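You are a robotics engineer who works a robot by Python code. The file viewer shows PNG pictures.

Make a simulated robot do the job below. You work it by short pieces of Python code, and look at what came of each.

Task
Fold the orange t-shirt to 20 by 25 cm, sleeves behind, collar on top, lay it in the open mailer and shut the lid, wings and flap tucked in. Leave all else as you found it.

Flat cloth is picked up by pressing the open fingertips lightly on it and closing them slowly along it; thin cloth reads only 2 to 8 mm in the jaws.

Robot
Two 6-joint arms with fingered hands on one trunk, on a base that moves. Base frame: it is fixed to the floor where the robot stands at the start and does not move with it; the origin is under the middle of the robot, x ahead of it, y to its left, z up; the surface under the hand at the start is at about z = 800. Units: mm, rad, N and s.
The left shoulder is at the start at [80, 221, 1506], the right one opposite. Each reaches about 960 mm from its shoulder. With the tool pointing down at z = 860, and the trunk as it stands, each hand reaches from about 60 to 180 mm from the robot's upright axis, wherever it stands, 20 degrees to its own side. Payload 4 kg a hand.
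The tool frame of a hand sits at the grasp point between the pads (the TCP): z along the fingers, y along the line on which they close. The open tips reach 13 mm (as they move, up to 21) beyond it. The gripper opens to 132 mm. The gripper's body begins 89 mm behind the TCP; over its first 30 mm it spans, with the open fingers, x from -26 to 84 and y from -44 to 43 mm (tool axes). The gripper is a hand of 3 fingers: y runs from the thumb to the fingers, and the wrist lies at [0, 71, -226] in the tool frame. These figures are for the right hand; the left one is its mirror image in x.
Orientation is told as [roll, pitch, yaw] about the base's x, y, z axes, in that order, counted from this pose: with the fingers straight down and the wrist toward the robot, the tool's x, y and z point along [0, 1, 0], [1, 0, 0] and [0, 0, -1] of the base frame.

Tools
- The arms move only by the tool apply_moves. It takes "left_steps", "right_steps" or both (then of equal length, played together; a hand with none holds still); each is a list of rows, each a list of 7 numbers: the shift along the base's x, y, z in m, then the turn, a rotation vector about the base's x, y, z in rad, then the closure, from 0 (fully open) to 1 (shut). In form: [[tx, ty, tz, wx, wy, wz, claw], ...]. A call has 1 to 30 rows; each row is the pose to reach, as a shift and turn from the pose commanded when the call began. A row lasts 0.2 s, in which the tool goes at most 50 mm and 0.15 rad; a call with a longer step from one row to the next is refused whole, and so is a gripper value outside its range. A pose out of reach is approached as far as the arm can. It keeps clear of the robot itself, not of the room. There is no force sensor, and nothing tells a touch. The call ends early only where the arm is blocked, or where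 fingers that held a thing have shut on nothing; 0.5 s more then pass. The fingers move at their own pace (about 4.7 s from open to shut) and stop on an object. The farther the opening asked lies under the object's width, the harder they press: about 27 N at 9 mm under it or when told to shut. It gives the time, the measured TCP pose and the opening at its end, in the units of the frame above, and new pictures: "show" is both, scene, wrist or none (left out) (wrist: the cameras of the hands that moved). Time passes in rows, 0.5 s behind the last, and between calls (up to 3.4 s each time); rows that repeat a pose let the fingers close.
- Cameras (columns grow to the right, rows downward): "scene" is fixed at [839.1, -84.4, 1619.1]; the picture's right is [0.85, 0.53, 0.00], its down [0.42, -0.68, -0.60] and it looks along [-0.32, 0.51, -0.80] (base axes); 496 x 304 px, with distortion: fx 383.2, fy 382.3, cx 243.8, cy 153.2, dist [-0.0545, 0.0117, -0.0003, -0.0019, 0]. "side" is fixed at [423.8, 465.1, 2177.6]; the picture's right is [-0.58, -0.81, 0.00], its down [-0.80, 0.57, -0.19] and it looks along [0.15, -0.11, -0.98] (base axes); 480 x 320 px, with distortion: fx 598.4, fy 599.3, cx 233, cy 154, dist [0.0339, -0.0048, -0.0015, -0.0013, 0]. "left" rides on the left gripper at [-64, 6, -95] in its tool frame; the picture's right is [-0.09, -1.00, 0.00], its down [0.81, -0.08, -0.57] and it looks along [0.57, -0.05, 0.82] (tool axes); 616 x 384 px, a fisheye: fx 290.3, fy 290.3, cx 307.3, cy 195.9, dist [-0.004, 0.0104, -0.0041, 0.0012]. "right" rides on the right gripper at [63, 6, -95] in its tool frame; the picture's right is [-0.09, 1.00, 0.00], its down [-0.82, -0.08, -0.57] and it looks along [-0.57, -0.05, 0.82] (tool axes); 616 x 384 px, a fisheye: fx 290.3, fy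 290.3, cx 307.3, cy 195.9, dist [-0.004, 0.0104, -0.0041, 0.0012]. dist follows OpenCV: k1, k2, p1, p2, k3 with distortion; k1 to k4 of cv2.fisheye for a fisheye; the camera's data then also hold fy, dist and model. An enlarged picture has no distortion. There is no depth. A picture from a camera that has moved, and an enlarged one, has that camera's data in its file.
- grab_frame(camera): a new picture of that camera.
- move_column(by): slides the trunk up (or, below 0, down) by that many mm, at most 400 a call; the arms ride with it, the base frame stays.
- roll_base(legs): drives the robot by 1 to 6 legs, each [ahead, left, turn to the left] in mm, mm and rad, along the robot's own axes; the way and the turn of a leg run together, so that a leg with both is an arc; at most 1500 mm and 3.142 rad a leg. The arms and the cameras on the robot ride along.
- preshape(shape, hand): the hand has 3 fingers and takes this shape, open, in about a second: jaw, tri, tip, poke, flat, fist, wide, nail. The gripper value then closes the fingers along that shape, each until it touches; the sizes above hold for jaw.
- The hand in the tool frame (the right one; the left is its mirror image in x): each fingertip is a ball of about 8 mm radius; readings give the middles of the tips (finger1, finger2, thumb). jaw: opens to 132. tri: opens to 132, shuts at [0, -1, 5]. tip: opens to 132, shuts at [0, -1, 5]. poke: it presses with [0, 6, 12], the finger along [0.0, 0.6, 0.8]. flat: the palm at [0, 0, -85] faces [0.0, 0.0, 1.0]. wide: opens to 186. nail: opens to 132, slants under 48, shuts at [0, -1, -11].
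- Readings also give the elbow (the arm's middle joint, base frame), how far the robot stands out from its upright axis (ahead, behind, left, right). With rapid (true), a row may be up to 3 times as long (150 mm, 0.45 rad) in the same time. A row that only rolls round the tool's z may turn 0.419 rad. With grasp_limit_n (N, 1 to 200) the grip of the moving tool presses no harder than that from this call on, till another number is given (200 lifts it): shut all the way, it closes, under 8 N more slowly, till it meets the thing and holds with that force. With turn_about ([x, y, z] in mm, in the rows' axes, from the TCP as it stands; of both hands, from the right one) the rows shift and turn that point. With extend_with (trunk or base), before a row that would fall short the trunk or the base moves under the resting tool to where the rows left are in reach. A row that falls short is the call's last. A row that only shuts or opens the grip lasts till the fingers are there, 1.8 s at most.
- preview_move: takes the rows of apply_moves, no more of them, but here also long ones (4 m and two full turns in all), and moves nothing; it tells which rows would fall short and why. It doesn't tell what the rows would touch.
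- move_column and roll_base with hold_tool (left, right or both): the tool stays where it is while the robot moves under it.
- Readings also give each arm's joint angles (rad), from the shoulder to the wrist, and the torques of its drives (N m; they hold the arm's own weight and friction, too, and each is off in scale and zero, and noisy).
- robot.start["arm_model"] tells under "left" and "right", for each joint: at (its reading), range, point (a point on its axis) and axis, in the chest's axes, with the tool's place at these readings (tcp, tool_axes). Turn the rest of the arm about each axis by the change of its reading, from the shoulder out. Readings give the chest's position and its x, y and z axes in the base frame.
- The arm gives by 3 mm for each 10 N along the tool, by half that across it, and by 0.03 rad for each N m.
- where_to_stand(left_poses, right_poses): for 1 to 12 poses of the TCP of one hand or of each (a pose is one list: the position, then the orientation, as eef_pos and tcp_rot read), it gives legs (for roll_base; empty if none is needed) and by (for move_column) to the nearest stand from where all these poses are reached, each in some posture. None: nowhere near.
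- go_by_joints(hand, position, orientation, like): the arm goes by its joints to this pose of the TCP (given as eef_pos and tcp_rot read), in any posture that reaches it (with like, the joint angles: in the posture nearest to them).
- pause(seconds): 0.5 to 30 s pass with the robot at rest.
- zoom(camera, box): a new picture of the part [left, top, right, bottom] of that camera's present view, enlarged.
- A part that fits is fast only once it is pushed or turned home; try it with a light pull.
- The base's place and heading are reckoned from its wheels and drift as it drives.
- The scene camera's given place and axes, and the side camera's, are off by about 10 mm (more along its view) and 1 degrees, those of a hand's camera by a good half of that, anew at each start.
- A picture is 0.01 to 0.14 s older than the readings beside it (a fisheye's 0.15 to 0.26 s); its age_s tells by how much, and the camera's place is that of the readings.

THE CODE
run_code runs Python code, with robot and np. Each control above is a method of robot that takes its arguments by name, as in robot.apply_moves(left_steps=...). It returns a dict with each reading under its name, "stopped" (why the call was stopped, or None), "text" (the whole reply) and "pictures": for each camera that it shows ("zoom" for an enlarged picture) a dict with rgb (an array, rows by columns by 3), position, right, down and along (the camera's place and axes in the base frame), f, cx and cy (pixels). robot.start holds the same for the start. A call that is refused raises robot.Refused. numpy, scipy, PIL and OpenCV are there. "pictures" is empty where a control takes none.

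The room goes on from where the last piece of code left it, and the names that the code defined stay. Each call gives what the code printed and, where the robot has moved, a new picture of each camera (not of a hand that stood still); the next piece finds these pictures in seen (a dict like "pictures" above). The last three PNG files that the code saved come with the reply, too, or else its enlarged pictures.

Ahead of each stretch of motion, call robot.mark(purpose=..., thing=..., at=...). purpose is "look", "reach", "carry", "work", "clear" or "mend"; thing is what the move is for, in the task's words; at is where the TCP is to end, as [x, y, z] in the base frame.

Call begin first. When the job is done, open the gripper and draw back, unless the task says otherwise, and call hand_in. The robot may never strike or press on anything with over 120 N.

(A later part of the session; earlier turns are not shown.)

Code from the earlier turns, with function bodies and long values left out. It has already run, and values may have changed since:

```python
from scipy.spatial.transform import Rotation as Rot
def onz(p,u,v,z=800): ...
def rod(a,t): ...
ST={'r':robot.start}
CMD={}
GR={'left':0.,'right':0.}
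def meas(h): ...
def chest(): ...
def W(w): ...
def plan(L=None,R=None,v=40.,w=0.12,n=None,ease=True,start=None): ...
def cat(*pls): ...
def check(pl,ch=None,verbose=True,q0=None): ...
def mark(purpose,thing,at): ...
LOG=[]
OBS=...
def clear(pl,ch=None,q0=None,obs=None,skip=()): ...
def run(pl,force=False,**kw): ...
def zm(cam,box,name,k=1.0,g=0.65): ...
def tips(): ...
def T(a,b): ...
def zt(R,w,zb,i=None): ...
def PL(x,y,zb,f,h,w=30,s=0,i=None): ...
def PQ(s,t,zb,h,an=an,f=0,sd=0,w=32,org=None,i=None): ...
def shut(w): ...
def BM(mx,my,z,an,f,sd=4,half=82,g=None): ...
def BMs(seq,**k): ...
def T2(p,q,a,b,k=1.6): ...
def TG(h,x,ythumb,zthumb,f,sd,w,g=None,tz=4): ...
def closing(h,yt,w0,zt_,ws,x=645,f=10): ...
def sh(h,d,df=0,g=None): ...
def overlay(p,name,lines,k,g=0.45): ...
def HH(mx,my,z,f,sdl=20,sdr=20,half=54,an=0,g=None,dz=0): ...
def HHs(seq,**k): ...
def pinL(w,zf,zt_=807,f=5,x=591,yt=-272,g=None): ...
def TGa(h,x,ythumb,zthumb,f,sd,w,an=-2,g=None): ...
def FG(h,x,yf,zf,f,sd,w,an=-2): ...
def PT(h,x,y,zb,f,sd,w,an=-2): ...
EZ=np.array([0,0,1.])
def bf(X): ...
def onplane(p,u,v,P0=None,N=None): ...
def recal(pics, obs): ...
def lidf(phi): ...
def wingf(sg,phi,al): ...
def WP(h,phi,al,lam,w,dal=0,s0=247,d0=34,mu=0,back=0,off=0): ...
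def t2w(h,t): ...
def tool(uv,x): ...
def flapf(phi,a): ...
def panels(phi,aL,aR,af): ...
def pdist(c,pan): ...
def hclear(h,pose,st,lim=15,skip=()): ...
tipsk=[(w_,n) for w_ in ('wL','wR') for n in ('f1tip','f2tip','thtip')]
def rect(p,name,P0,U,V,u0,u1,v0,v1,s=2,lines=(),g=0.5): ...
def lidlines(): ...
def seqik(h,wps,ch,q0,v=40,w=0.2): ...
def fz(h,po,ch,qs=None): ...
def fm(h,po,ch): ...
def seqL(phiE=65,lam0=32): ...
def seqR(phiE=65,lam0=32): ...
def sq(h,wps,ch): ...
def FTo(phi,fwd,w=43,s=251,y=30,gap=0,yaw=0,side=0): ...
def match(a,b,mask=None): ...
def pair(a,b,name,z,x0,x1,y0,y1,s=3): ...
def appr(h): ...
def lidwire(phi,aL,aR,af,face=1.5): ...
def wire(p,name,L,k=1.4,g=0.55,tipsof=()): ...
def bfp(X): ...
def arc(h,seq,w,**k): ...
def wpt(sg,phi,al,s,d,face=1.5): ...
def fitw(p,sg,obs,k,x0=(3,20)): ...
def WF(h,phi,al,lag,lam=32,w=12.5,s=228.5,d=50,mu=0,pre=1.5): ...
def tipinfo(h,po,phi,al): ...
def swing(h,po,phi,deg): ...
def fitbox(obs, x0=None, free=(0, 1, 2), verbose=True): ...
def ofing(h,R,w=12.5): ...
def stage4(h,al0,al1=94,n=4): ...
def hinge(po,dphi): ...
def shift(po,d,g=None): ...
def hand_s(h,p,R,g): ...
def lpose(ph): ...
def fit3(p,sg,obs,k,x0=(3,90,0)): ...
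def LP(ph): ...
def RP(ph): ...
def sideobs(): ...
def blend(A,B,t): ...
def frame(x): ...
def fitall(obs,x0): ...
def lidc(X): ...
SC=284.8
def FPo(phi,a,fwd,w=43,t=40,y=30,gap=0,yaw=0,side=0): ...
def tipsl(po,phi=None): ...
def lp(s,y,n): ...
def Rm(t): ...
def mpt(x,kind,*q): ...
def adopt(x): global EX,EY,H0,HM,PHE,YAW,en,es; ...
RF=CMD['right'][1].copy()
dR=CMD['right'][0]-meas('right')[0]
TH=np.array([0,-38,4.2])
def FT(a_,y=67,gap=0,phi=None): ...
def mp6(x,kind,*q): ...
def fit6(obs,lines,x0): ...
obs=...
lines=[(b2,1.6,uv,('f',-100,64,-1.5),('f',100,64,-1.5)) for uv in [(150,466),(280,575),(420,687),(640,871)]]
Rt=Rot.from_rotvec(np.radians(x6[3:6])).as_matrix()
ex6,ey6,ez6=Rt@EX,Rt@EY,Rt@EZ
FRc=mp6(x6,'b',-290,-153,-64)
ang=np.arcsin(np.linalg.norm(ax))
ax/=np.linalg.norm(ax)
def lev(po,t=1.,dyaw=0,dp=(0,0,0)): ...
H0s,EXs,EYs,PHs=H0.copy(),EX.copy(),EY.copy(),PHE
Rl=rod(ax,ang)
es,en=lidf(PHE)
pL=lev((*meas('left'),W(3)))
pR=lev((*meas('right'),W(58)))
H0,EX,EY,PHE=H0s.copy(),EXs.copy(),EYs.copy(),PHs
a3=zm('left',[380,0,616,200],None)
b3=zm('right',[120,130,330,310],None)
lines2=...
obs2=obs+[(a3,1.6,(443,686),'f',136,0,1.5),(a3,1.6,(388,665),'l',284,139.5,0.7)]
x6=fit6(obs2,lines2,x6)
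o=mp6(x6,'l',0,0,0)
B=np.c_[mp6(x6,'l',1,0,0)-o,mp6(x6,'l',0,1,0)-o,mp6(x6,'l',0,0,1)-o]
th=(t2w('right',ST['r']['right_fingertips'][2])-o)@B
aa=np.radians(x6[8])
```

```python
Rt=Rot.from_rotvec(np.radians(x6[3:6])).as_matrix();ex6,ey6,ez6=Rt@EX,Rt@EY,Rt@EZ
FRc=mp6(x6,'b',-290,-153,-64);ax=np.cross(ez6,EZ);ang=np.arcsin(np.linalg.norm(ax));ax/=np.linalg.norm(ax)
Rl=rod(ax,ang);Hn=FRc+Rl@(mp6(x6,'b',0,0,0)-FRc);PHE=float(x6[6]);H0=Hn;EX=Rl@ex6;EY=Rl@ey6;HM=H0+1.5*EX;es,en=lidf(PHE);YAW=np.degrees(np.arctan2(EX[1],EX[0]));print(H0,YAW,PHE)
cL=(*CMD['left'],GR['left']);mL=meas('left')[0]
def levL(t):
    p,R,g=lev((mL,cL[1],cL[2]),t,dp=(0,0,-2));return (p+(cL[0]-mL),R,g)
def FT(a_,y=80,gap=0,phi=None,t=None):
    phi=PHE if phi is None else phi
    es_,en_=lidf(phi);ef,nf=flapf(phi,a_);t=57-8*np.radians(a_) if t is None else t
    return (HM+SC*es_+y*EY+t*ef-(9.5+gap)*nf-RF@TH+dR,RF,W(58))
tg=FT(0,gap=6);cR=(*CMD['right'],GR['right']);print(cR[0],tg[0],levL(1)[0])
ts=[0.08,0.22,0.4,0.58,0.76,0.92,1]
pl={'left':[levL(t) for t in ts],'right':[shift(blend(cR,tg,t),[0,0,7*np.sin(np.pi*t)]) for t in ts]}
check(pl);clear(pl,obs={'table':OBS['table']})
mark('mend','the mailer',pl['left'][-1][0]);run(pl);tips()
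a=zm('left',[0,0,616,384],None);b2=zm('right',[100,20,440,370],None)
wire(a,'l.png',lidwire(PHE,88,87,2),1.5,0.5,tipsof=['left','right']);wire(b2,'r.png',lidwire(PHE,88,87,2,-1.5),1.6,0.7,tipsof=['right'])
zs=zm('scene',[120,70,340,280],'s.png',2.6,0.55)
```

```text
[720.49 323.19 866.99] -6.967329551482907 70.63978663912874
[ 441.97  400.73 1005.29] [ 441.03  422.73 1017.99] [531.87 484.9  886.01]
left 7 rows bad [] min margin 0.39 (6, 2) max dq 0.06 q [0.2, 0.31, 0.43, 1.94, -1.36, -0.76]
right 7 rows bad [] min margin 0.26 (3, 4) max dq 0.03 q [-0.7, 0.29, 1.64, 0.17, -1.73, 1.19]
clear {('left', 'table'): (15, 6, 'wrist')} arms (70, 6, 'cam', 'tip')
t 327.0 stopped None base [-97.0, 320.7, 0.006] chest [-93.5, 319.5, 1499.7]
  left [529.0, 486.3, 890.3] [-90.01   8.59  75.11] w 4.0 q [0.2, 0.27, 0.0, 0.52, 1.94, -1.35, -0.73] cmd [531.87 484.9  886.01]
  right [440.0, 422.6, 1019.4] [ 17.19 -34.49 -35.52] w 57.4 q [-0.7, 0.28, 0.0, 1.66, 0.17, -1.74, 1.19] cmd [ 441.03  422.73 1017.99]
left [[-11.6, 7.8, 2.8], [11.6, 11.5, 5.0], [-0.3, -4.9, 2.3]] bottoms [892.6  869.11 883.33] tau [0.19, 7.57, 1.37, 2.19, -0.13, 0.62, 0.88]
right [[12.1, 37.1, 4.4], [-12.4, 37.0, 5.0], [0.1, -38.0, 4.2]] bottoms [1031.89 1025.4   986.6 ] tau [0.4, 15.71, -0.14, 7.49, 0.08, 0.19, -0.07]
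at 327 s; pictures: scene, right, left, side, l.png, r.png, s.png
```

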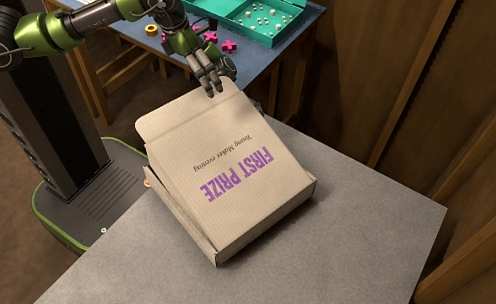

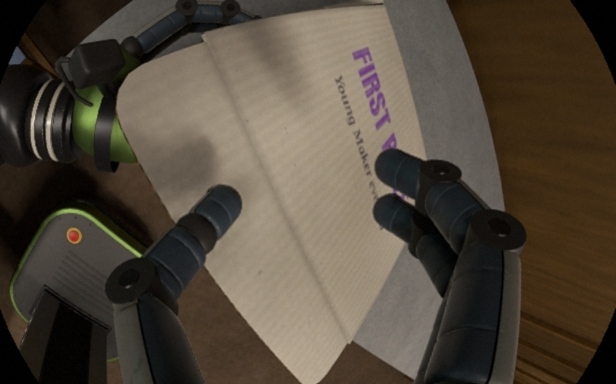

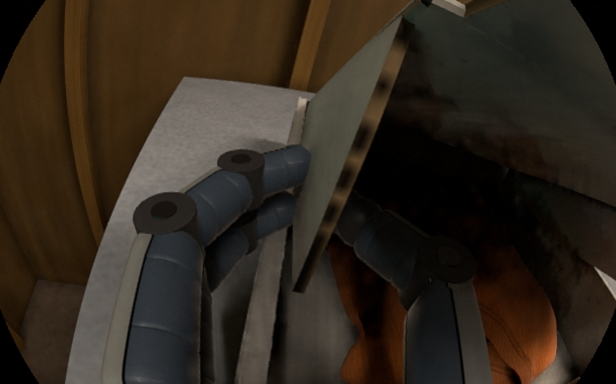

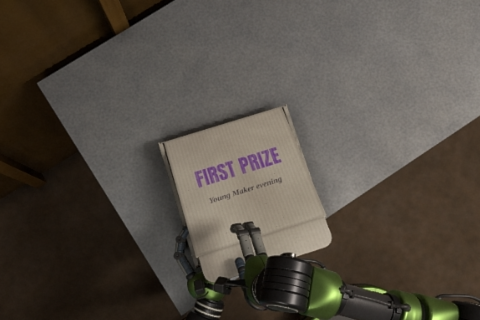

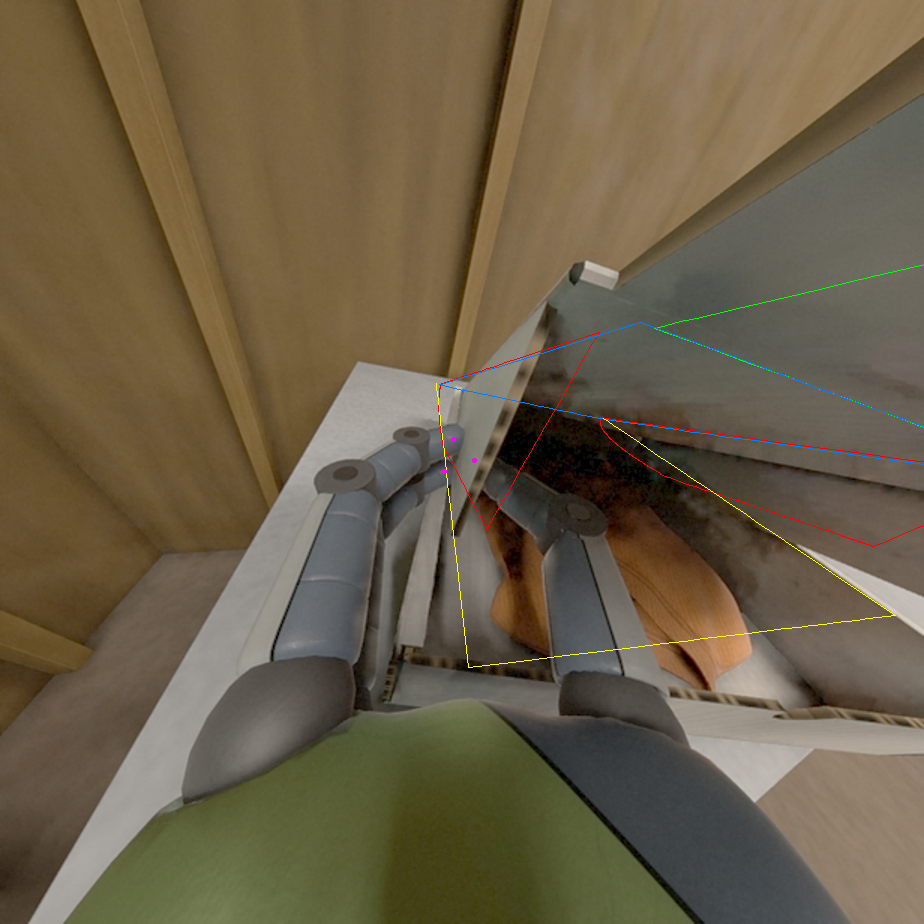

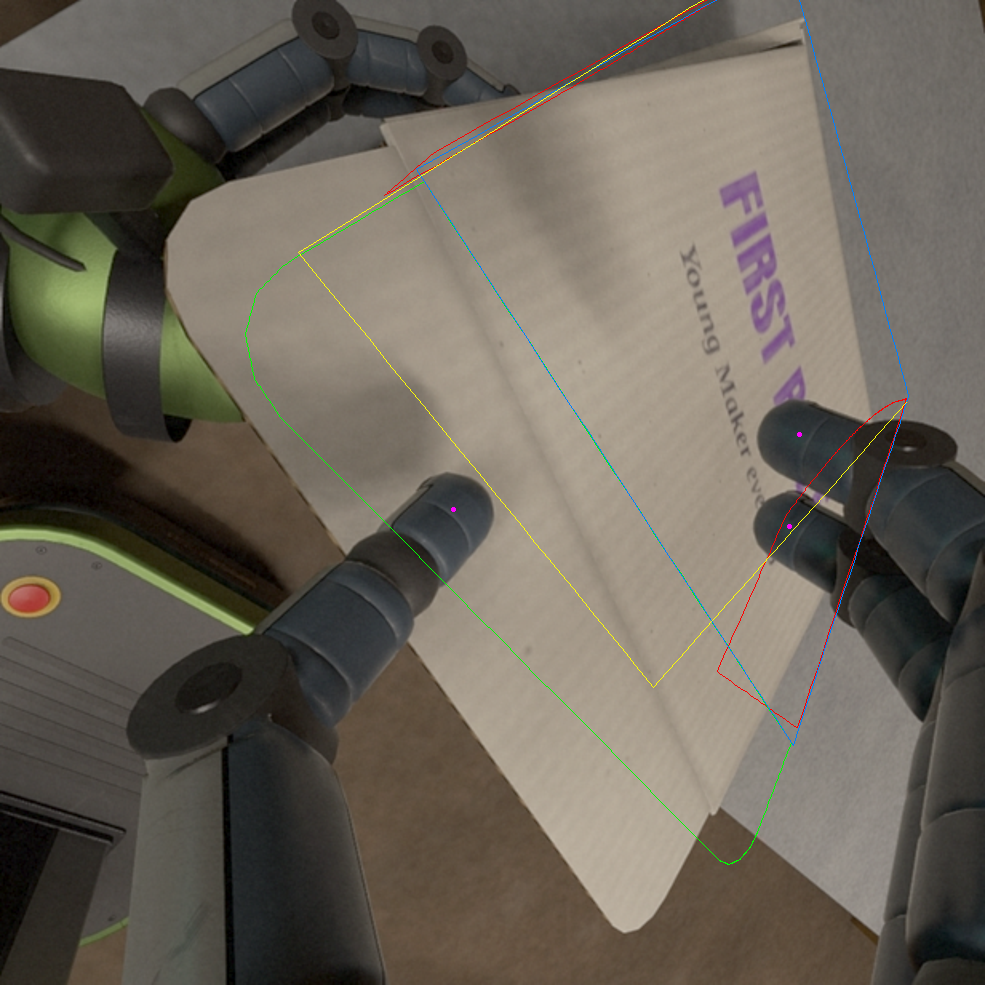

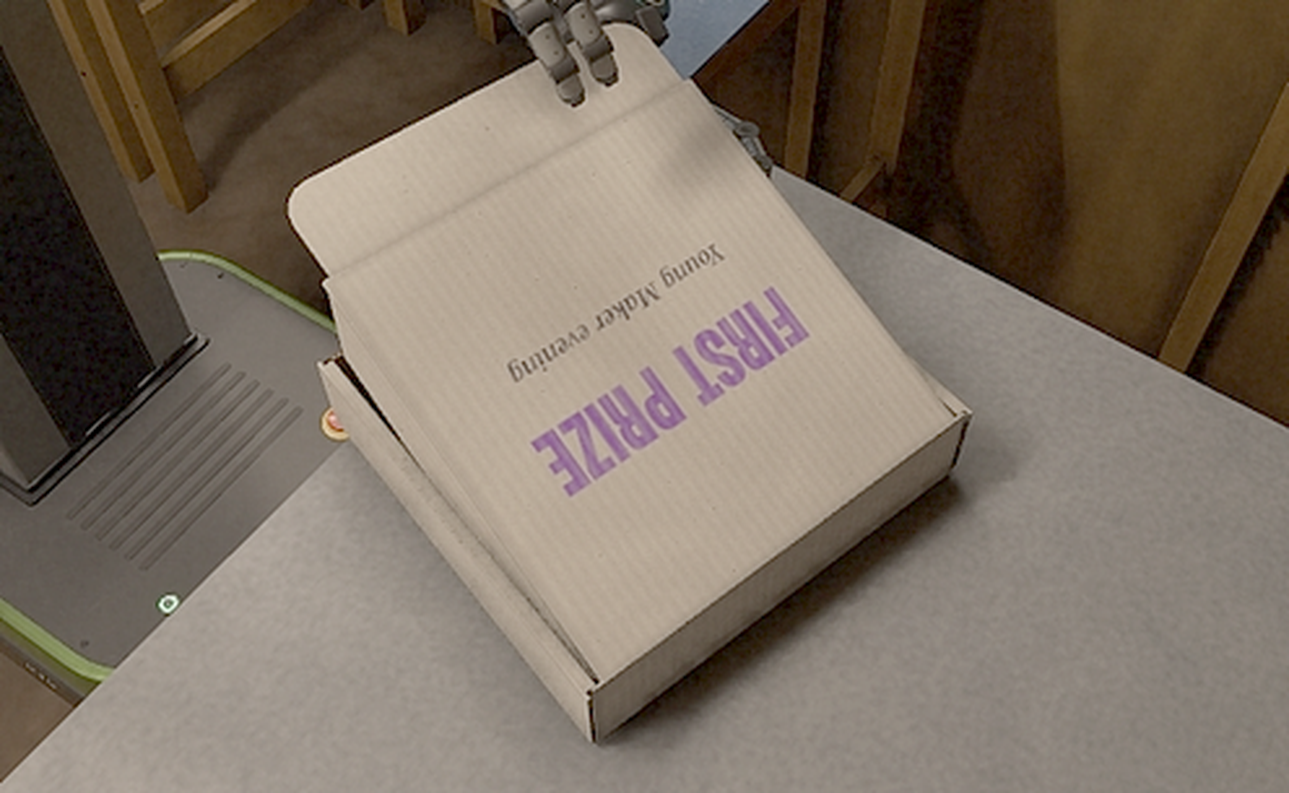

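```python
obs=[(a,1.5,(580,281),'l',284,138.3,1.5),(a,1.5,(555,308),'w',1,275,1.5),(a,1.5,(463,537),'w',1,253,58.5),(a,1.5,(422,647),'b',-285,143.3,0),(a,1.5,(461,385),'b',0,143.3,0),
 (b2,1.6,(382,122),'l',284,140,-1.5),(b2,1.6,(712,814),'l',284,-140,-1.5),(b2,1.6,(805,44),'l',0,140,-1.5)]
lines=[(b2,1.6,uv,('f',-100,64,-1.5),('f',100,64,-1.5)) for uv in [(250,410),(420,650),(600,905)]]+[(a,1.5,uv,('f',136,0,1.5),('f',136,40,1.5)) for uv in [(750,203),(920,95)]*2]+[(a,1.5,uv,('b',-287,-100,0),('b',-287,100,0)) for uv in [(500,659),(700,688),(900,716)]]
x6=fit6(obs,lines,[0,0,0,0,0,-10,70,88,2])
for nm,q in (('FL',(-290,153,-64)),('FR',(-290,-153,-64)),('RL',(3,153,-64)),('RR',(3,-153,-64))): print(nm,mp6(x6,'b',*q).round(1))
o=mp6(x6,'l',0,0,0);B=np.c_[mp6(x6,'l',1,0,0)-o,mp6(x6,'l',0,1,0)-o,mp6(x6,'l',0,0,1)-o]
for h in CMD: print(h,[((t2w(h,t)-o)@B).round(1) for t in ST['r'][h+'_fingertips']])
zd=zm('side',[130,80,360,290],'d.png',2.8,0.7);zs=zm('scene',[120,140,280,290],'s.png',2.8,0.6)
print('table edge',onz(b2,800/1.6,878/1.6,802.5),onz(b2,720/1.6,812/1.6,802.5))
```

```text
fit [-32.9 -27.6   1.4   1.4   2.7 -10.   74.1  89.9  -8.1] rms 0.64 max 1.1
FL [452.3 528.1 821.6]
FR [363.  235.4 817.5]
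RL [732.3 442.8 806.4]
RR [642.9 150.2 802.3]
left [array([205.2, 146. ,  38.1]), array([195.5, 146. ,  59.6]), array([202.2, 131.7,  46.7])]
right [array([284.2,  53.8, -83.4]), array([285.3,  30.3, -76.5]), array([326.9,  61.3, -20.8])]
table edge [ 365.76 -223.72  802.5 ] [372.9  -24.66 802.5 ]
at 327 s; pictures: d.png, s.png
```

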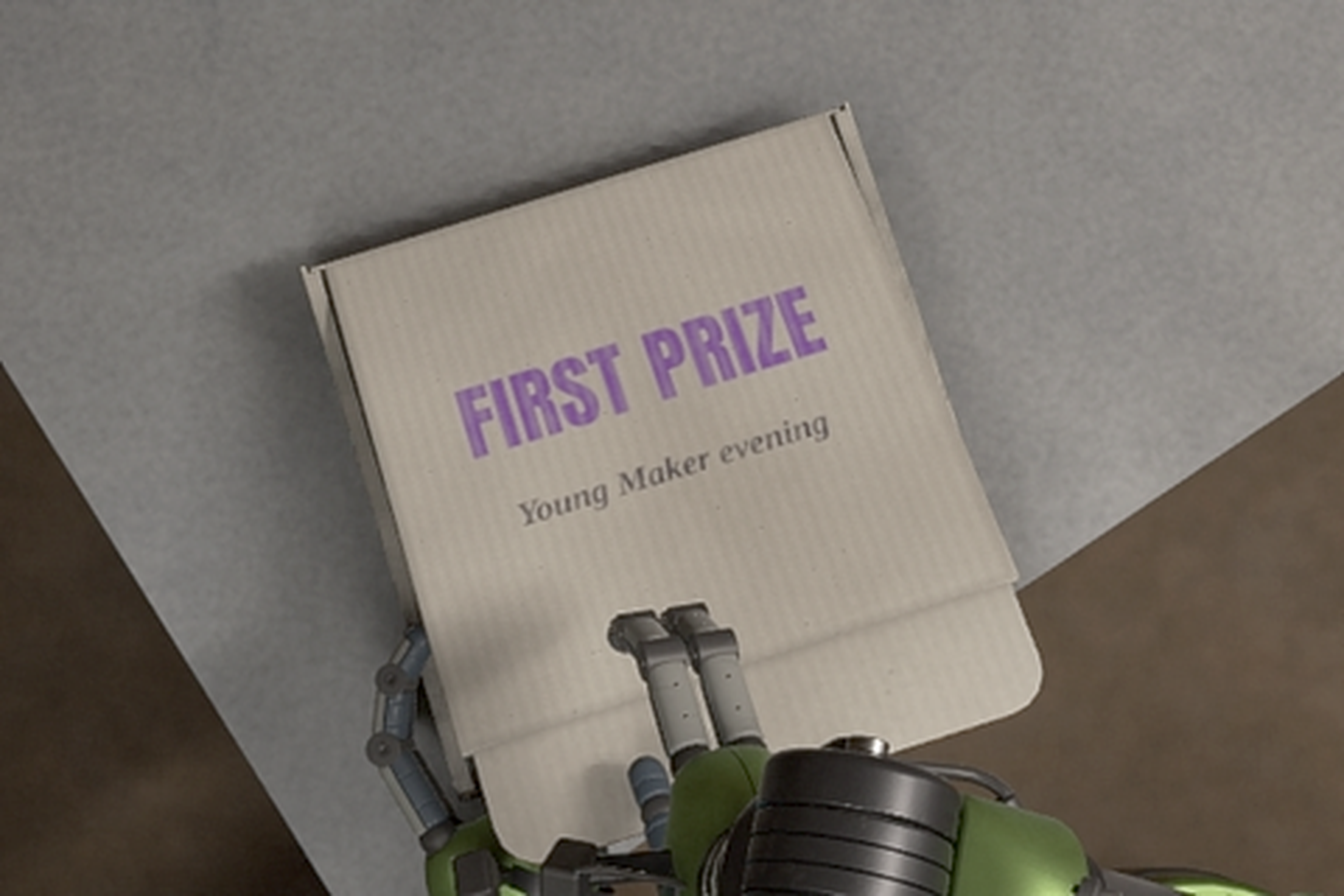

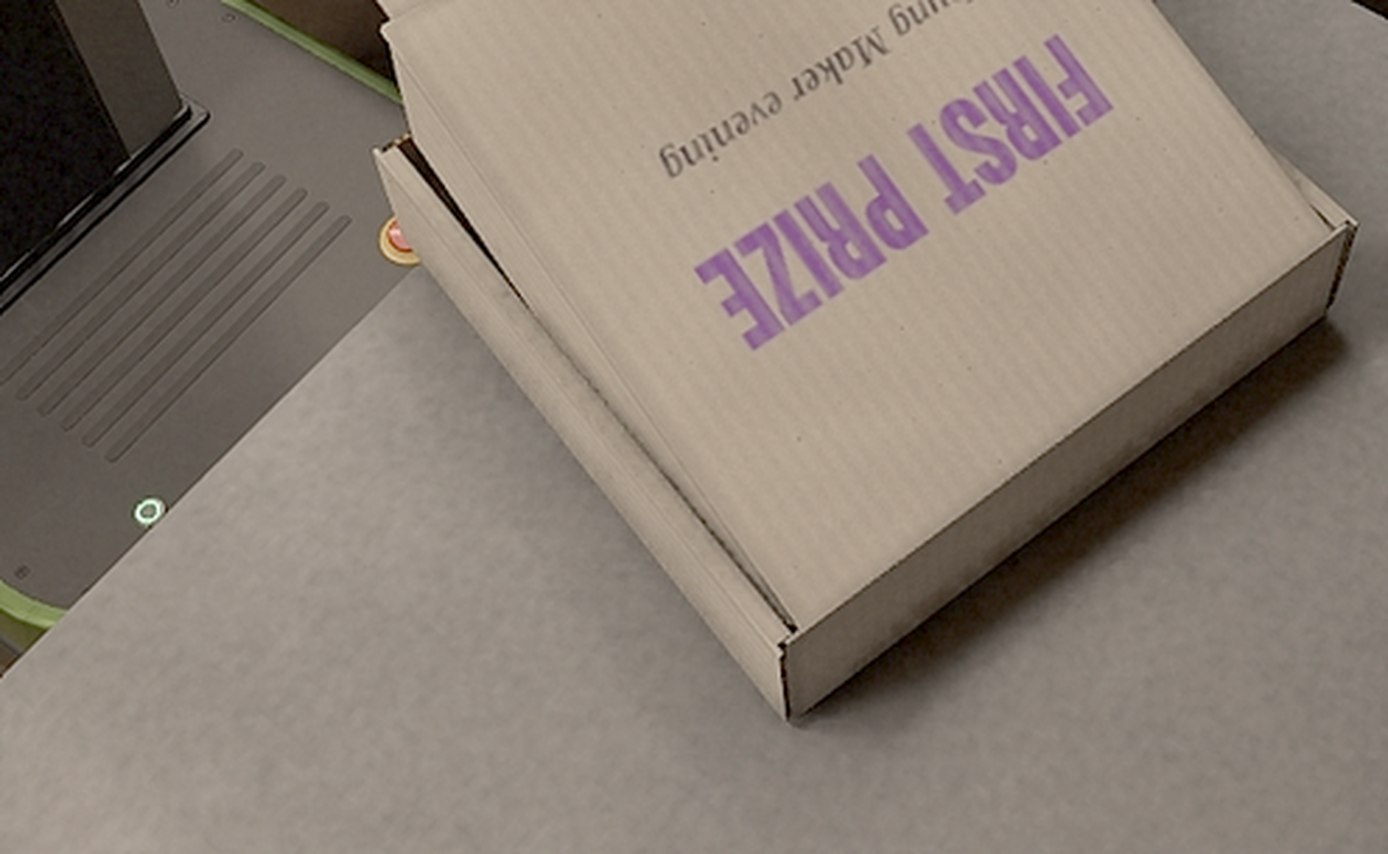

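```python
Hn_,EXn,EYn=H0.copy(),EX.copy(),EY.copy()
H0,EX,EY=H0s.copy(),EXs.copy(),EYs.copy()
xl=[0,0,0,0,0,0,PHs,91,0]
def U(uv,k): return (np.array(uv)+0.5)/k-0.5
so=[((263,328),('l',0,140,-1.5)),((719,63),('l',0,-140,-1.5)),((497,742),('l',284,140,-1.5)),((1003,436),('l',284,-140,-1.5)),((238,332),('b',3,153,0)),((733,50),('b',3,-153,0))]
(sd,sd2,sd3),_=recal([LOG[279][1],LOG[285][1],LOG[292][1]],[(0,*U(uv,2.8),mp6(xl,*q)) for uv,q in so])
co=[((730,682),('b',3,-153,0)),((728,743),('b',3,-153,-64)),((1073,257),('b',3,153,0)),((1050,330),('b',3,153,-64)),((272,352),('b',-290,-153,0)),((295,425),('b',-290,-153,-64)),((289,218),('l',284,-140,-1.5))]
(sc,sc2,sc3),xs_=recal([LOG[277][1],LOG[286][1],LOG[293][1]],[(0,*U(uv,2.6),mp6(xl,*q)) for uv,q in co])
H0,EX,EY=Hn_,EXn,EYn
fx=[(sd3,2.8,(326,268),'l',0,140,-1.5),(sd3,2.8,(829,116),'l',0,-140,-1.5),(sd3,2.8,(465,756),'l',284,140,-1.5),(sd3,2.8,(1017,581),'l',284,-140,-1.5),(sd3,2.8,(301,268),'b',3,153,0),(sd3,2.8,(848,104),'b',3,-153,0),
 (sc3,2.8,(783,646),'b',3,-153,0),(sc3,2.8,(789,722),'b',3,-153,-64),(sc3,2.8,(1358,223),'b',3,153,0),(sc3,2.8,(1329,312),'b',3,153,-64),(sc3,2.8,(373,151),'b',-290,-153,0),(sc3,2.8,(381,27),'l',284,-140,-1.5)]
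xa=fit6(fx*3,[],x6);x6=fit6(fx*3+obs,lines,x6)
for x in (xa,x6):
    print([(nm,mp6(x,'b',*q).round(0).tolist()) for nm,q in (('FL',(-290,153,-64)),('FR',(-290,-153,-64)),('RL',(3,153,-64)),('RR',(3,-153,-64)))])
    o=mp6(x,'b',0,0,0);B=np.c_[mp6(x,'b',1,0,0)-o,mp6(x,'b',0,1,0)-o,mp6(x,'b',0,0,1)-o]
    print([((t2w('left',t)-o)@B).round(1) for t in ST['r']['left_fingertips']])
a2=zm('left',[200,110,400,330],'l2.png',1.6,0.45)
```

```text
corr [-0.37 -4.8  18.96 -0.    0.01  0.02] rms mm 1.1464534670604598
corr [ 40.65 -23.96  -4.22   0.04   0.02   0.03] rms mm 1.5336623246369907
fit [-34.2 -30.4   1.4  -0.9   0.5 -10.   71.3  89.9  -8.1] rms 0.15 max 0.4
fit [-33.1 -29.7   1.6   0.8   2.1 -10.2  73.2  89.2  -6.6] rms 0.4 max 1.4
[('FL', [453.0, 523.0, 803.0]), ('FR', [364.0, 230.0, 809.0]), ('RL', [733.0, 437.0, 802.0]), ('RR', [644.0, 145.0, 807.0])]
[array([-204.6,  148.2,   33.6]), array([-202.3,  148.9,   10.2]), array([-204.5,  134.1,   24.1])]
[('FL', [454.0, 526.0, 817.0]), ('FR', [363.0, 234.0, 815.0]), ('RL', [733.0, 440.0, 805.0]), ('RR', [643.0, 148.0, 804.0])]
[array([-207. ,  147. ,   23.2]), array([-203.9,  147.2,   -0.2]), array([-206.5,  132.7,   14. ])]
at 327 s; pictures: l2.png
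```

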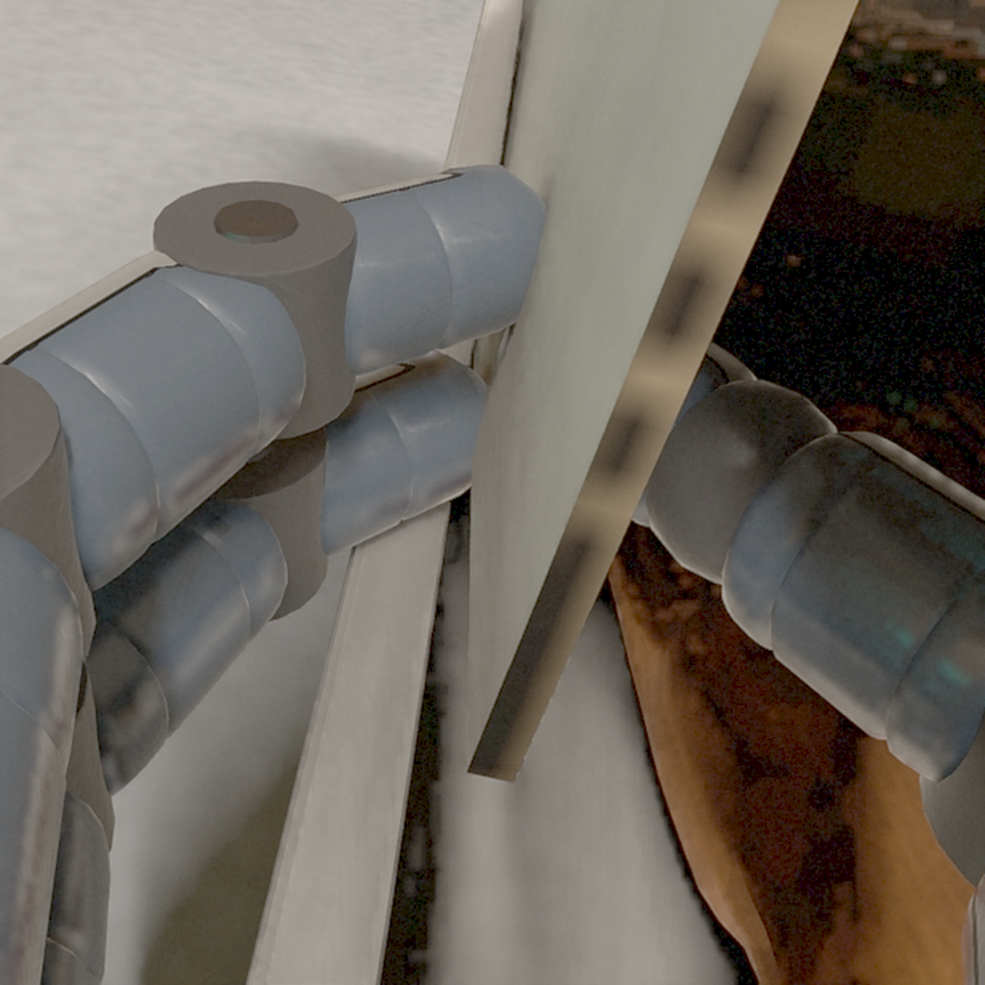

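```python
def setbox(H,yaw,phi):
    global H0,EX,EY,HM,PHE,YAW,es,en
    H0=np.array(H,float);YAW=yaw;EX=np.array([np.cos(np.radians(yaw)),np.sin(np.radians(yaw)),0]);EY=np.array([-EX[1],EX[0],0]);HM=H0+1.5*EX;PHE=phi;es,en=lidf(phi)
o=mp6(xa,'b',0,0,0);e=mp6(xa,'b',1,0,0)-o
setbox([o[0],o[1],866.5],np.degrees(np.arctan2(e[1],e[0])),70.7);print(H0,YAW)
print([lidc(t2w('left',t)) for t in ST['r']['left_fingertips']],lidc(t2w('right',TH)))
print('flap end seen',[lidc(onplane(b2,*U(uv,1.6),HM-1.5*en,en)) for uv in [(250,410),(420,650),(600,905)]],[lidc(onplane(b2,*U(uv,1.6),HM-4.5*en,en)) for uv in [(250,410),(420,650),(600,905)]])
tp=[t2w('left',t) for t in ST['r']['left_fingertips']];PIV=((tp[0]+tp[1])/2+tp[2])/2
def TP(X): return (X-RF@TH+dR,RF,W(58))
def turn(X,deg): return PIV+rod([0,0,1],np.radians(deg))@(X-PIV)
C=lp(356.5,20,-2)
app=plan(R=[TP(lp(358,36,-21)),TP(lp(365,24,-10)),TP(lp(362,20,-2))],v=16)
n=len(app['right']);l1=shift((*CMD['left'],1.0),[0,0,2.5]);app['left']=[l1]*n
push={'right':[TP(turn(C,d)) for d in (0,2,5,8,11,13.5,15)],'left':[l1]*7}
pl=cat(app,push);check(pl);clear(pl,obs={})
print(turn(H0,15),[p[0].round(0).tolist() for p in pl['right']])
```

```text
[686.24 292.76 866.5 ] -16.96868247052009
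[array([205.6, 148.8,  35.9]), array([195.8, 149. ,  57.3]), array([202.5, 134.5,  44.6])] [327.4  62.7 -21. ]
flap end seen [array([344. ,  98.1,  -1.5]), array([344.6,  31. ,  -1.5]), array([345.9, -93.5,  -1.5])] [array([344.9,  98.3,  -4.5]), array([345.5,  32.8,  -4.5]), array([346.8, -88.9,  -4.5])]
left 14 rows bad [] min margin 0.42 (0, 2) max dq 0.06 q [0.2, 0.3, 0.46, 1.94, -1.36, -0.74]
right 14 rows bad [] min margin 0.22 (3, 4) max dq 0.05 q [-0.6, 0.14, 1.81, 0.19, -1.77, 1.1]
clear {} arms (72, 0, 'cam', 'tip')
[731.49 339.17 866.5 ] [[437.0, 421.0, 1019.0], [429.0, 417.0, 1021.0], [417.0, 411.0, 1025.0], [406.0, 405.0, 1028.0], [396.0, 399.0, 1022.0], [392.0, 395.0, 1015.0], [392.0, 393.0, 1011.0], [397.0, 391.0, 1009.0], [400.0, 386.0, 1009.0], [404.0, 378.0, 1009.0], [409.0, 370.0, 1009.0], [415.0, 362.0, 1009.0], [419.0, 356.0, 1009.0], [422.0, 352.0, 1009.0]]
at 327 s; pictures: none, as the robot has not moved
```

```python
mark('mend','the mailer',pl['right'][-1][0]);run(pl,grasp_limit_n=12);tips()
Hp=turn(H0,14);setbox(Hp,YAW+14,70.7)
def look3(af=0,tag=''):
    global a,b2,zs,zd
    a=zm('left',[0,0,616,384],None);b2=zm('right',[100,20,440,370],None);zs=zm('scene',[120,70,340,280],None);zd=zm('side',[130,80,360,290],None)
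def calf(p,x):
    Rr=Rot.from_rotvec(x[3:]).as_matrix();q=dict(p);q['position']=np.array(p['position'])+x[:3]
    for k in ('right','down','along'): q[k]=Rr@np.array(p[k])
    return q
_H=(H0.copy(),YAW,PHE);H0,EX,EY=H0s.copy(),EXs.copy(),EYs.copy()
_,xd_=recal([LOG[279][1]],[(0,*U(uv,2.8),mp6(xl,*q)) for uv,q in so]);setbox(*_H)
look3();zd=calf(zd,xd_);zs=calf(zs,xs_)
wire(zd,'d.png',lidwire(PHE,88,87,0,-1.5),2.8,0.7);wire(zs,'s.png',lidwire(PHE,88,87,0,-1.5),2.6,0.6);wire(a,'l.png',lidwire(PHE,88,87,0),1.5,0.5)
```

```text
t 330.4 stopped None base [-96.9, 320.7, 0.006] chest [-92.7, 319.3, 1499.6]
  left [530.2, 485.0, 891.0] [-89.5    8.82  75.17] w 3.0 q [0.19, 0.25, 0.0, 0.56, 1.93, -1.34, -0.7] cmd [531.87 484.9  888.51]
  right [420.8, 352.4, 1010.7] [ 17.19 -34.21 -35.52] w 58.4 q [-0.6, 0.13, 0.0, 1.84, 0.2, -1.78, 1.1] cmd [ 422.41  352.46 1009.28]
left [[-12.0, 7.9, 3.9], [11.6, 11.5, 5.0], [-0.2, -6.9, 2.9]] bottoms [893.61 869.73 884.23] tau [1.24, 8.88, 1.57, 3.03, 0.48, -0.28, 0.2]
right [[12.1, 37.1, 4.4], [-12.4, 37.0, 5.0], [0.1, -39.1, 3.2]] bottoms [1023.04 1016.52  978.22] tau [1.87, 13.33, 0.26, 7.81, -0.82, 0.39, -0.07]
corr [-0.37 -4.8  18.96 -0.    0.01  0.02] rms mm 1.1464534670604598
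at 330 s; pictures: scene, right, side, d.png, s.png, l.png
```

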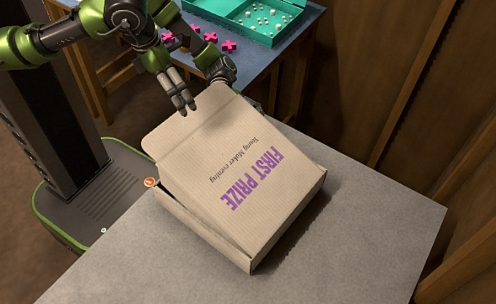

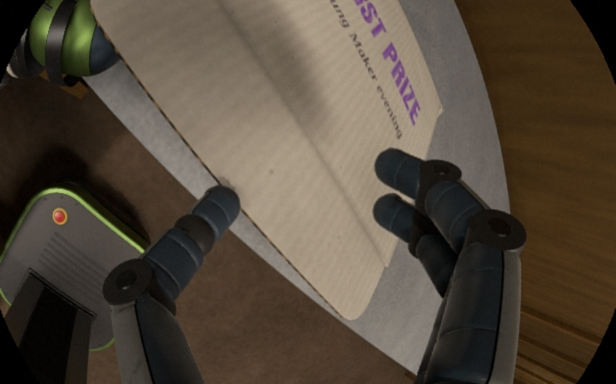

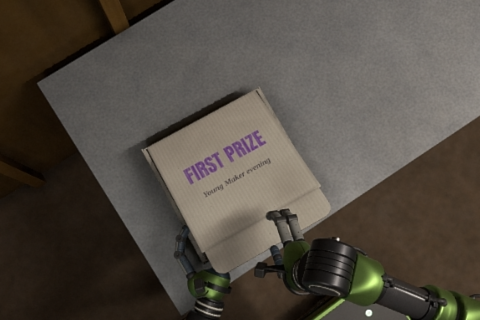

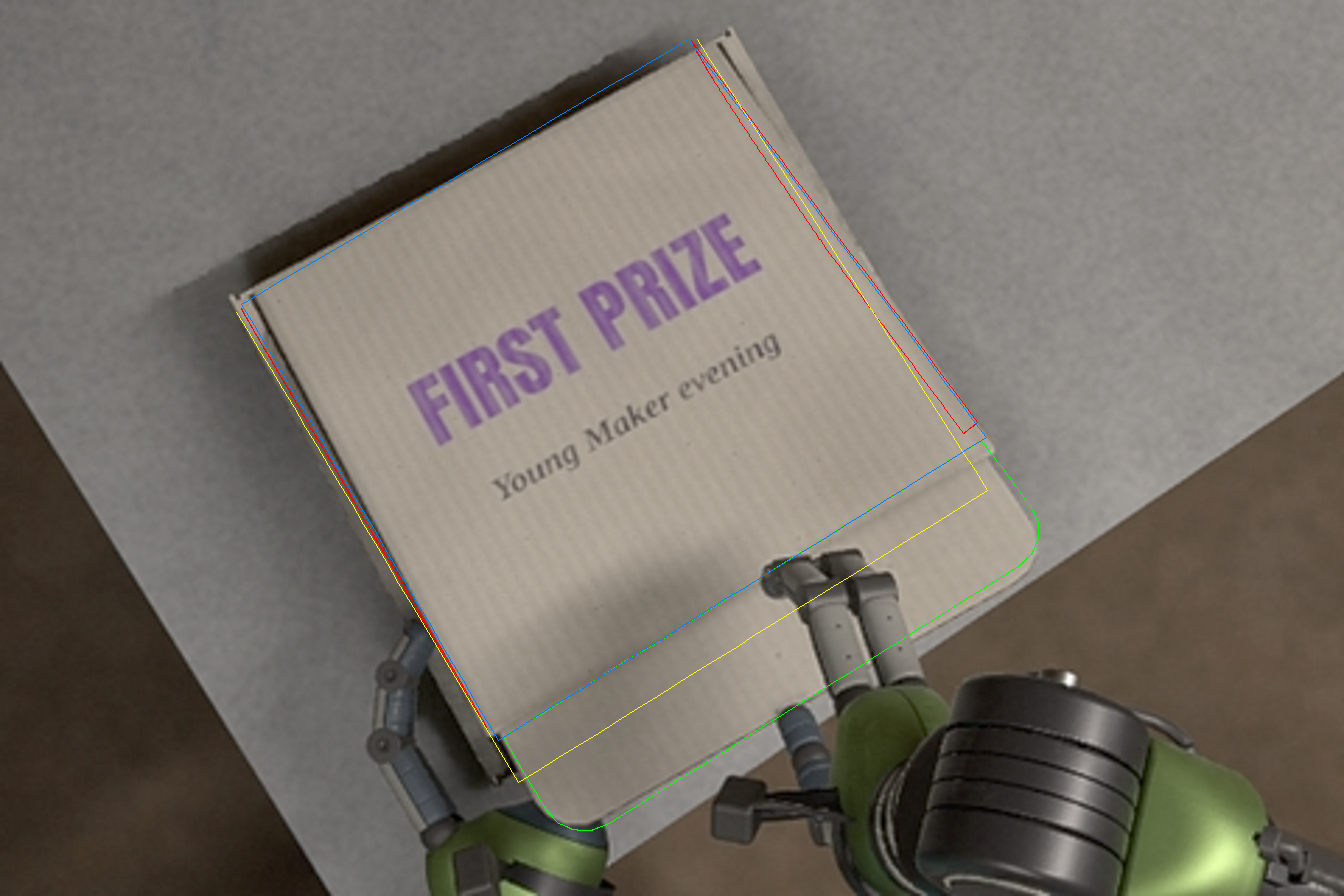

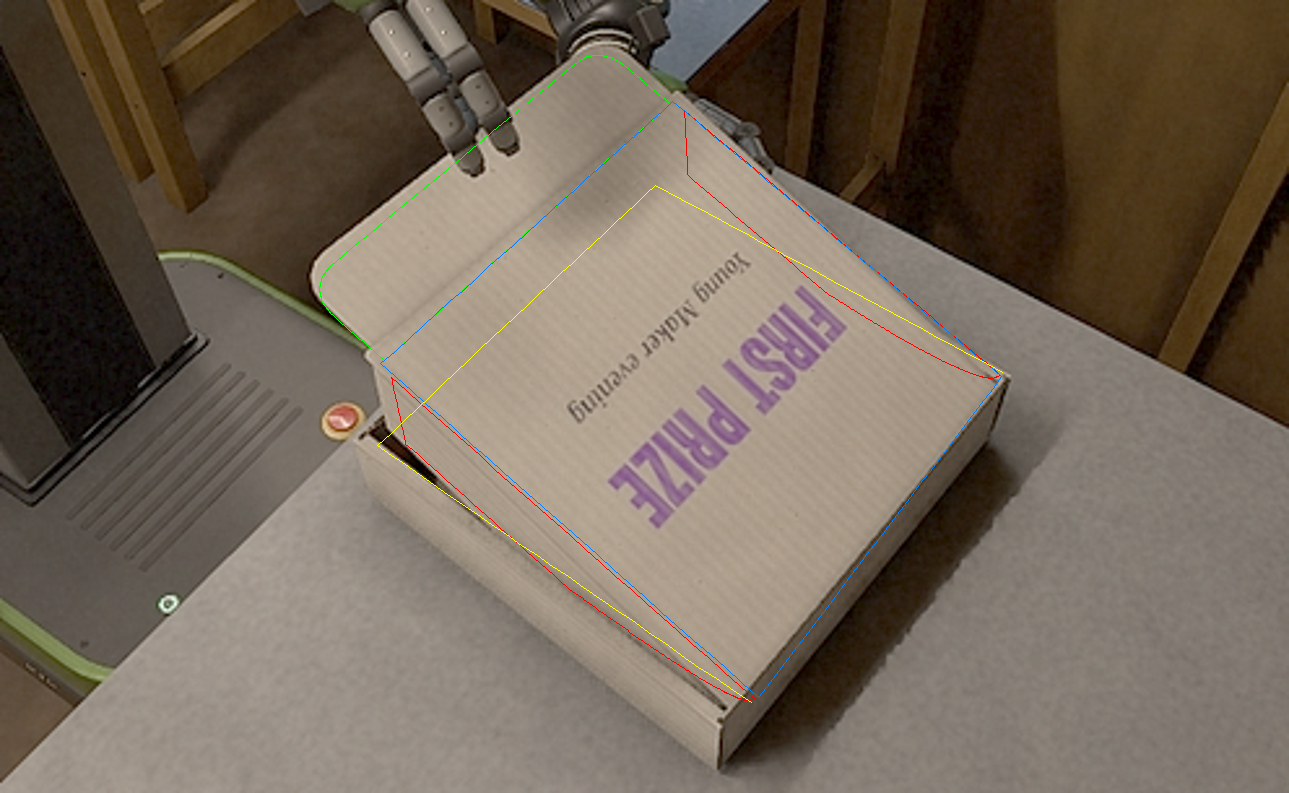

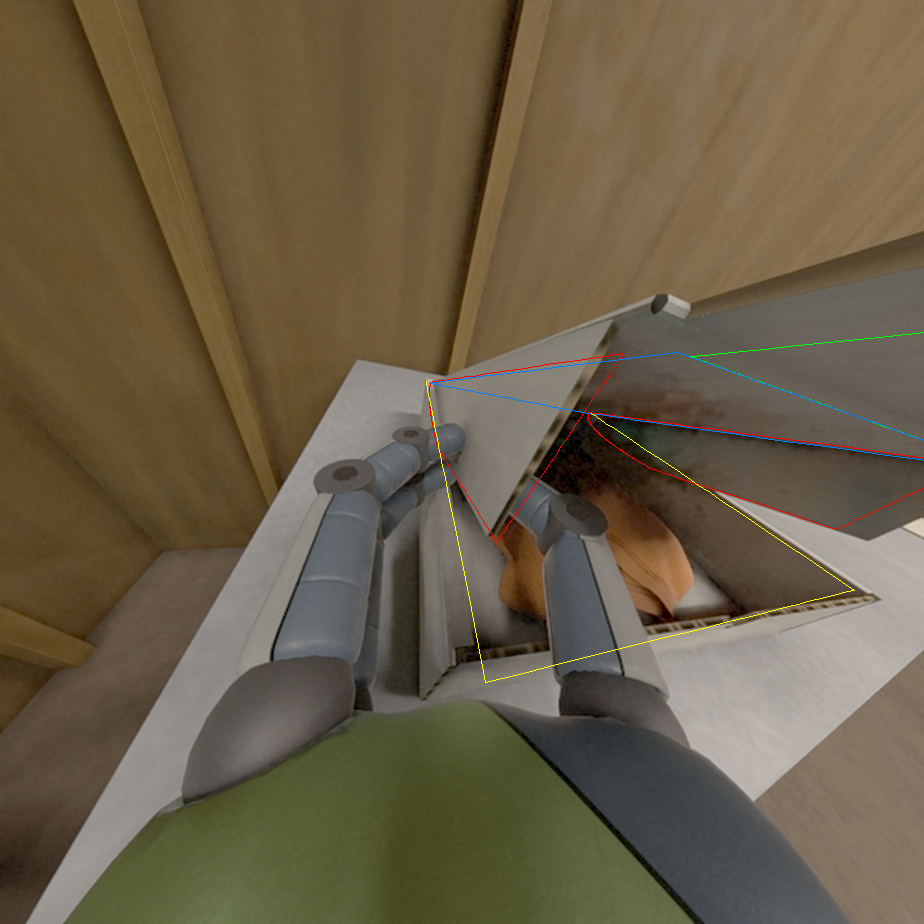

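```python
fx=[(zd,2.8,(255,293),'l',0,140,-1.5),(zd,2.8,(716,44),'l',0,-140,-1.5),(zd,2.8,(492,733),'l',284,140,-1.5),(zd,2.8,(996,454),'l',284,-140,-1.5),(zd,2.8,(230,296),'b',3,153,0),(zd,2.8,(733,29),'b',3,-153,0),
 (zs,2.6,(720,725),'b',3,-153,0),(zs,2.6,(720,772),'b',3,-153,-64),(zs,2.6,(1011,376),'b',3,153,0),(zs,2.6,(988,440),'b',3,153,-64),(zs,2.6,(356,440),'b',-290,-153,0),(zs,2.6,(366,350),'l',284,-140,-1.5)]
ob=[(a,1.5,(662,314),'l',284,138.3,1.5),(a,1.5,(618,323),'w',1,275,1.5),(a,1.5,(497,535),'w',1,253,58.5),(a,1.5,(472,647),'b',-285,143.3,0),(a,1.5,(862,593),'b',-287,-143.3,0)]
ln=[(a,1.5,uv,('f',136,0,1.5),('f',136,40,1.5)) for uv in [(790,297),(920,269)]]
xa=fit6(fx*2,[],[0,0,0,0,0,-2,70.5,88,0]);x6=fit6(fx*2+ob,ln,xa)
for x in (xa,x6):
    print([(nm,mp6(x,'b',*q).round(0).tolist()) for nm,q in (('FL',(-290,153,-64)),('FR',(-290,-153,-64)),('RL',(3,153,-64)),('RR',(3,-153,-64)))])
    o=mp6(x,'l',0,0,0);B=np.c_[mp6(x,'l',1,0,0)-o,mp6(x,'l',0,1,0)-o,mp6(x,'l',0,0,1)-o]
    print([((t2w('left',t)-o)@B).round(1) for t in ST['r']['left_fingertips']],((t2w('right',ST['r']['right_fingertips'][2])-o)@B).round(1))
def adopt6(x):
    o=mp6(x,'b',0,0,0);e=mp6(x,'b',1,0,0)-o;c=mp6(x,'l',284,60,0);hm=mp6(x,'l',0,60,0)
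    setbox([o[0],o[1],866.5],np.degrees(np.arctan2(e[1],e[0])),float(90-np.degrees(np.arcsin((c[2]-866.5)/284))));print('H0',H0,'yaw',round(YAW,1),'phi',round(PHE,1))
adopt6(x6)
print([(a_,hclear('left',(*meas('left'),W(3)),(PHE,88,87,a_),lim=50).get('flap')) for a_ in range(20,91,10)])
```

```text
fit [ -3.8 -10.9   1.1  -0.8   0.1  -2.4  70.4  88.    0. ] rms 0.18 max 0.4
fit [-2.9 -9.8  2.4  0.   0.  -2.5 70.4 89.   4.3] rms 0.42 max 1.9
[('FL', [451.0, 504.0, 801.0]), ('FR', [422.0, 199.0, 806.0]), ('RL', [742.0, 476.0, 801.0]), ('RR', [714.0, 171.0, 806.0])]
[array([205.3, 149.5,  34.7]), array([196.5, 149.6,  56.9]), array([205.6, 133.6,  45.1])] [353.6  13.4  -0.3]
[('FL', [452.0, 506.0, 805.0]), ('FR', [423.0, 201.0, 805.0]), ('RL', [744.0, 478.0, 805.0]), ('RR', [714.0, 173.0, 805.0])]
[array([205. , 148.6,  38.5]), array([196.2, 148.3,  60.7]), array([205.4, 132.5,  48.6])] [353.8  13.5   1.7]
H0 [725.96 325.9  866.5 ] yaw -5.5 phi 69.8
[(20, (23.2, 'cam')), (30, (18.1, 'strap')), (40, (14.2, 'strap')), (50, (12.9, 'strap')), (60, (7.8, 'palm')), (70, (5.0, 'palm')), (80, (2.3, 'thp')), (90, (-3.4, 'thp'))]
at 330 s; pictures: none, as the robot has not moved
```

```python
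dR=CMD['right'][0]-meas('right')[0];print(dR)
def FT(a_,y=88,gap=0,phi=None,t=None):
    phi=PHE if phi is None else phi
    es_,en_=lidf(phi);ef,nf=flapf(phi,a_);t=58-8*np.radians(a_) if t is None else t
    return (HM+SC*es_+y*EY+t*ef-(9.5+gap)*nf-RF@TH+dR,RF,W(58))
app=plan(R=[TP(lp(359,20,-9)),TP(lp(353,45,-18)),TP(lp(345,78,-17)),FT(0,gap=3)],v=18)
pl=cat(app,{'right':[FT(a_) for a_ in (4,13,23,32,38)]});check(pl);clear(pl,obs={})
mark('work','the lid\'s flap',pl['right'][-1][0]);run(pl);tips()
look3();zd=calf(zd,xd_);zs=calf(zs,xs_)
wire(b2,'r.png',lidwire(PHE,88,87,38,-1.5),1.6,0.7,tipsof=['right']);wire(zs,'s.png',lidwire(PHE,88,87,38,-1.5),2.6,0.6);wire(a,'l.png',lidwire(PHE,88,87,38),1.5,0.5)
```

```text
[ 1.61  0.06 -1.42]
right 12 rows bad [] min margin 0.20 (1, 4) max dq 0.05 q [-0.7, 0.28, 1.54, 0.17, -1.63, 1.17]
clear {} arms (42, 11, 'palm', 'tip')
t 333.4 stopped None base [-97.0, 320.7, 0.006] chest [-92.5, 319.3, 1499.6]
  left [529.7, 485.2, 890.0] [-89.38   8.71  75.29] w 3.3 q [0.19, 0.25, 0.0, 0.56, 1.93, -1.34, -0.7] cmd [531.87 484.9  888.51]
  right [439.9, 426.0, 984.2] [ 17.19 -34.09 -35.52] w 56.8 q [-0.7, 0.27, 0.0, 1.57, 0.18, -1.65, 1.18] cmd [441.4  426.14 981.01]
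left [[-12.0, 7.9, 3.9], [11.6, 11.5, 5.0], [-0.2, -6.9, 2.9]] bottoms [892.62 868.74 883.21] tau [0.78, 9.81, 1.53, 5.05, 0.72, -1.01, -0.11]
right [[12.1, 37.1, 4.4], [-12.4, 37.0, 5.0], [0.0, -36.4, 4.5]] bottoms [996.48 989.95 952.24] tau [-0.52, 12.12, 0.82, 5.56, 0.05, 0.09, -0.08]
at 333 s; pictures: scene, right, side, r.png, s.png, l.png
```

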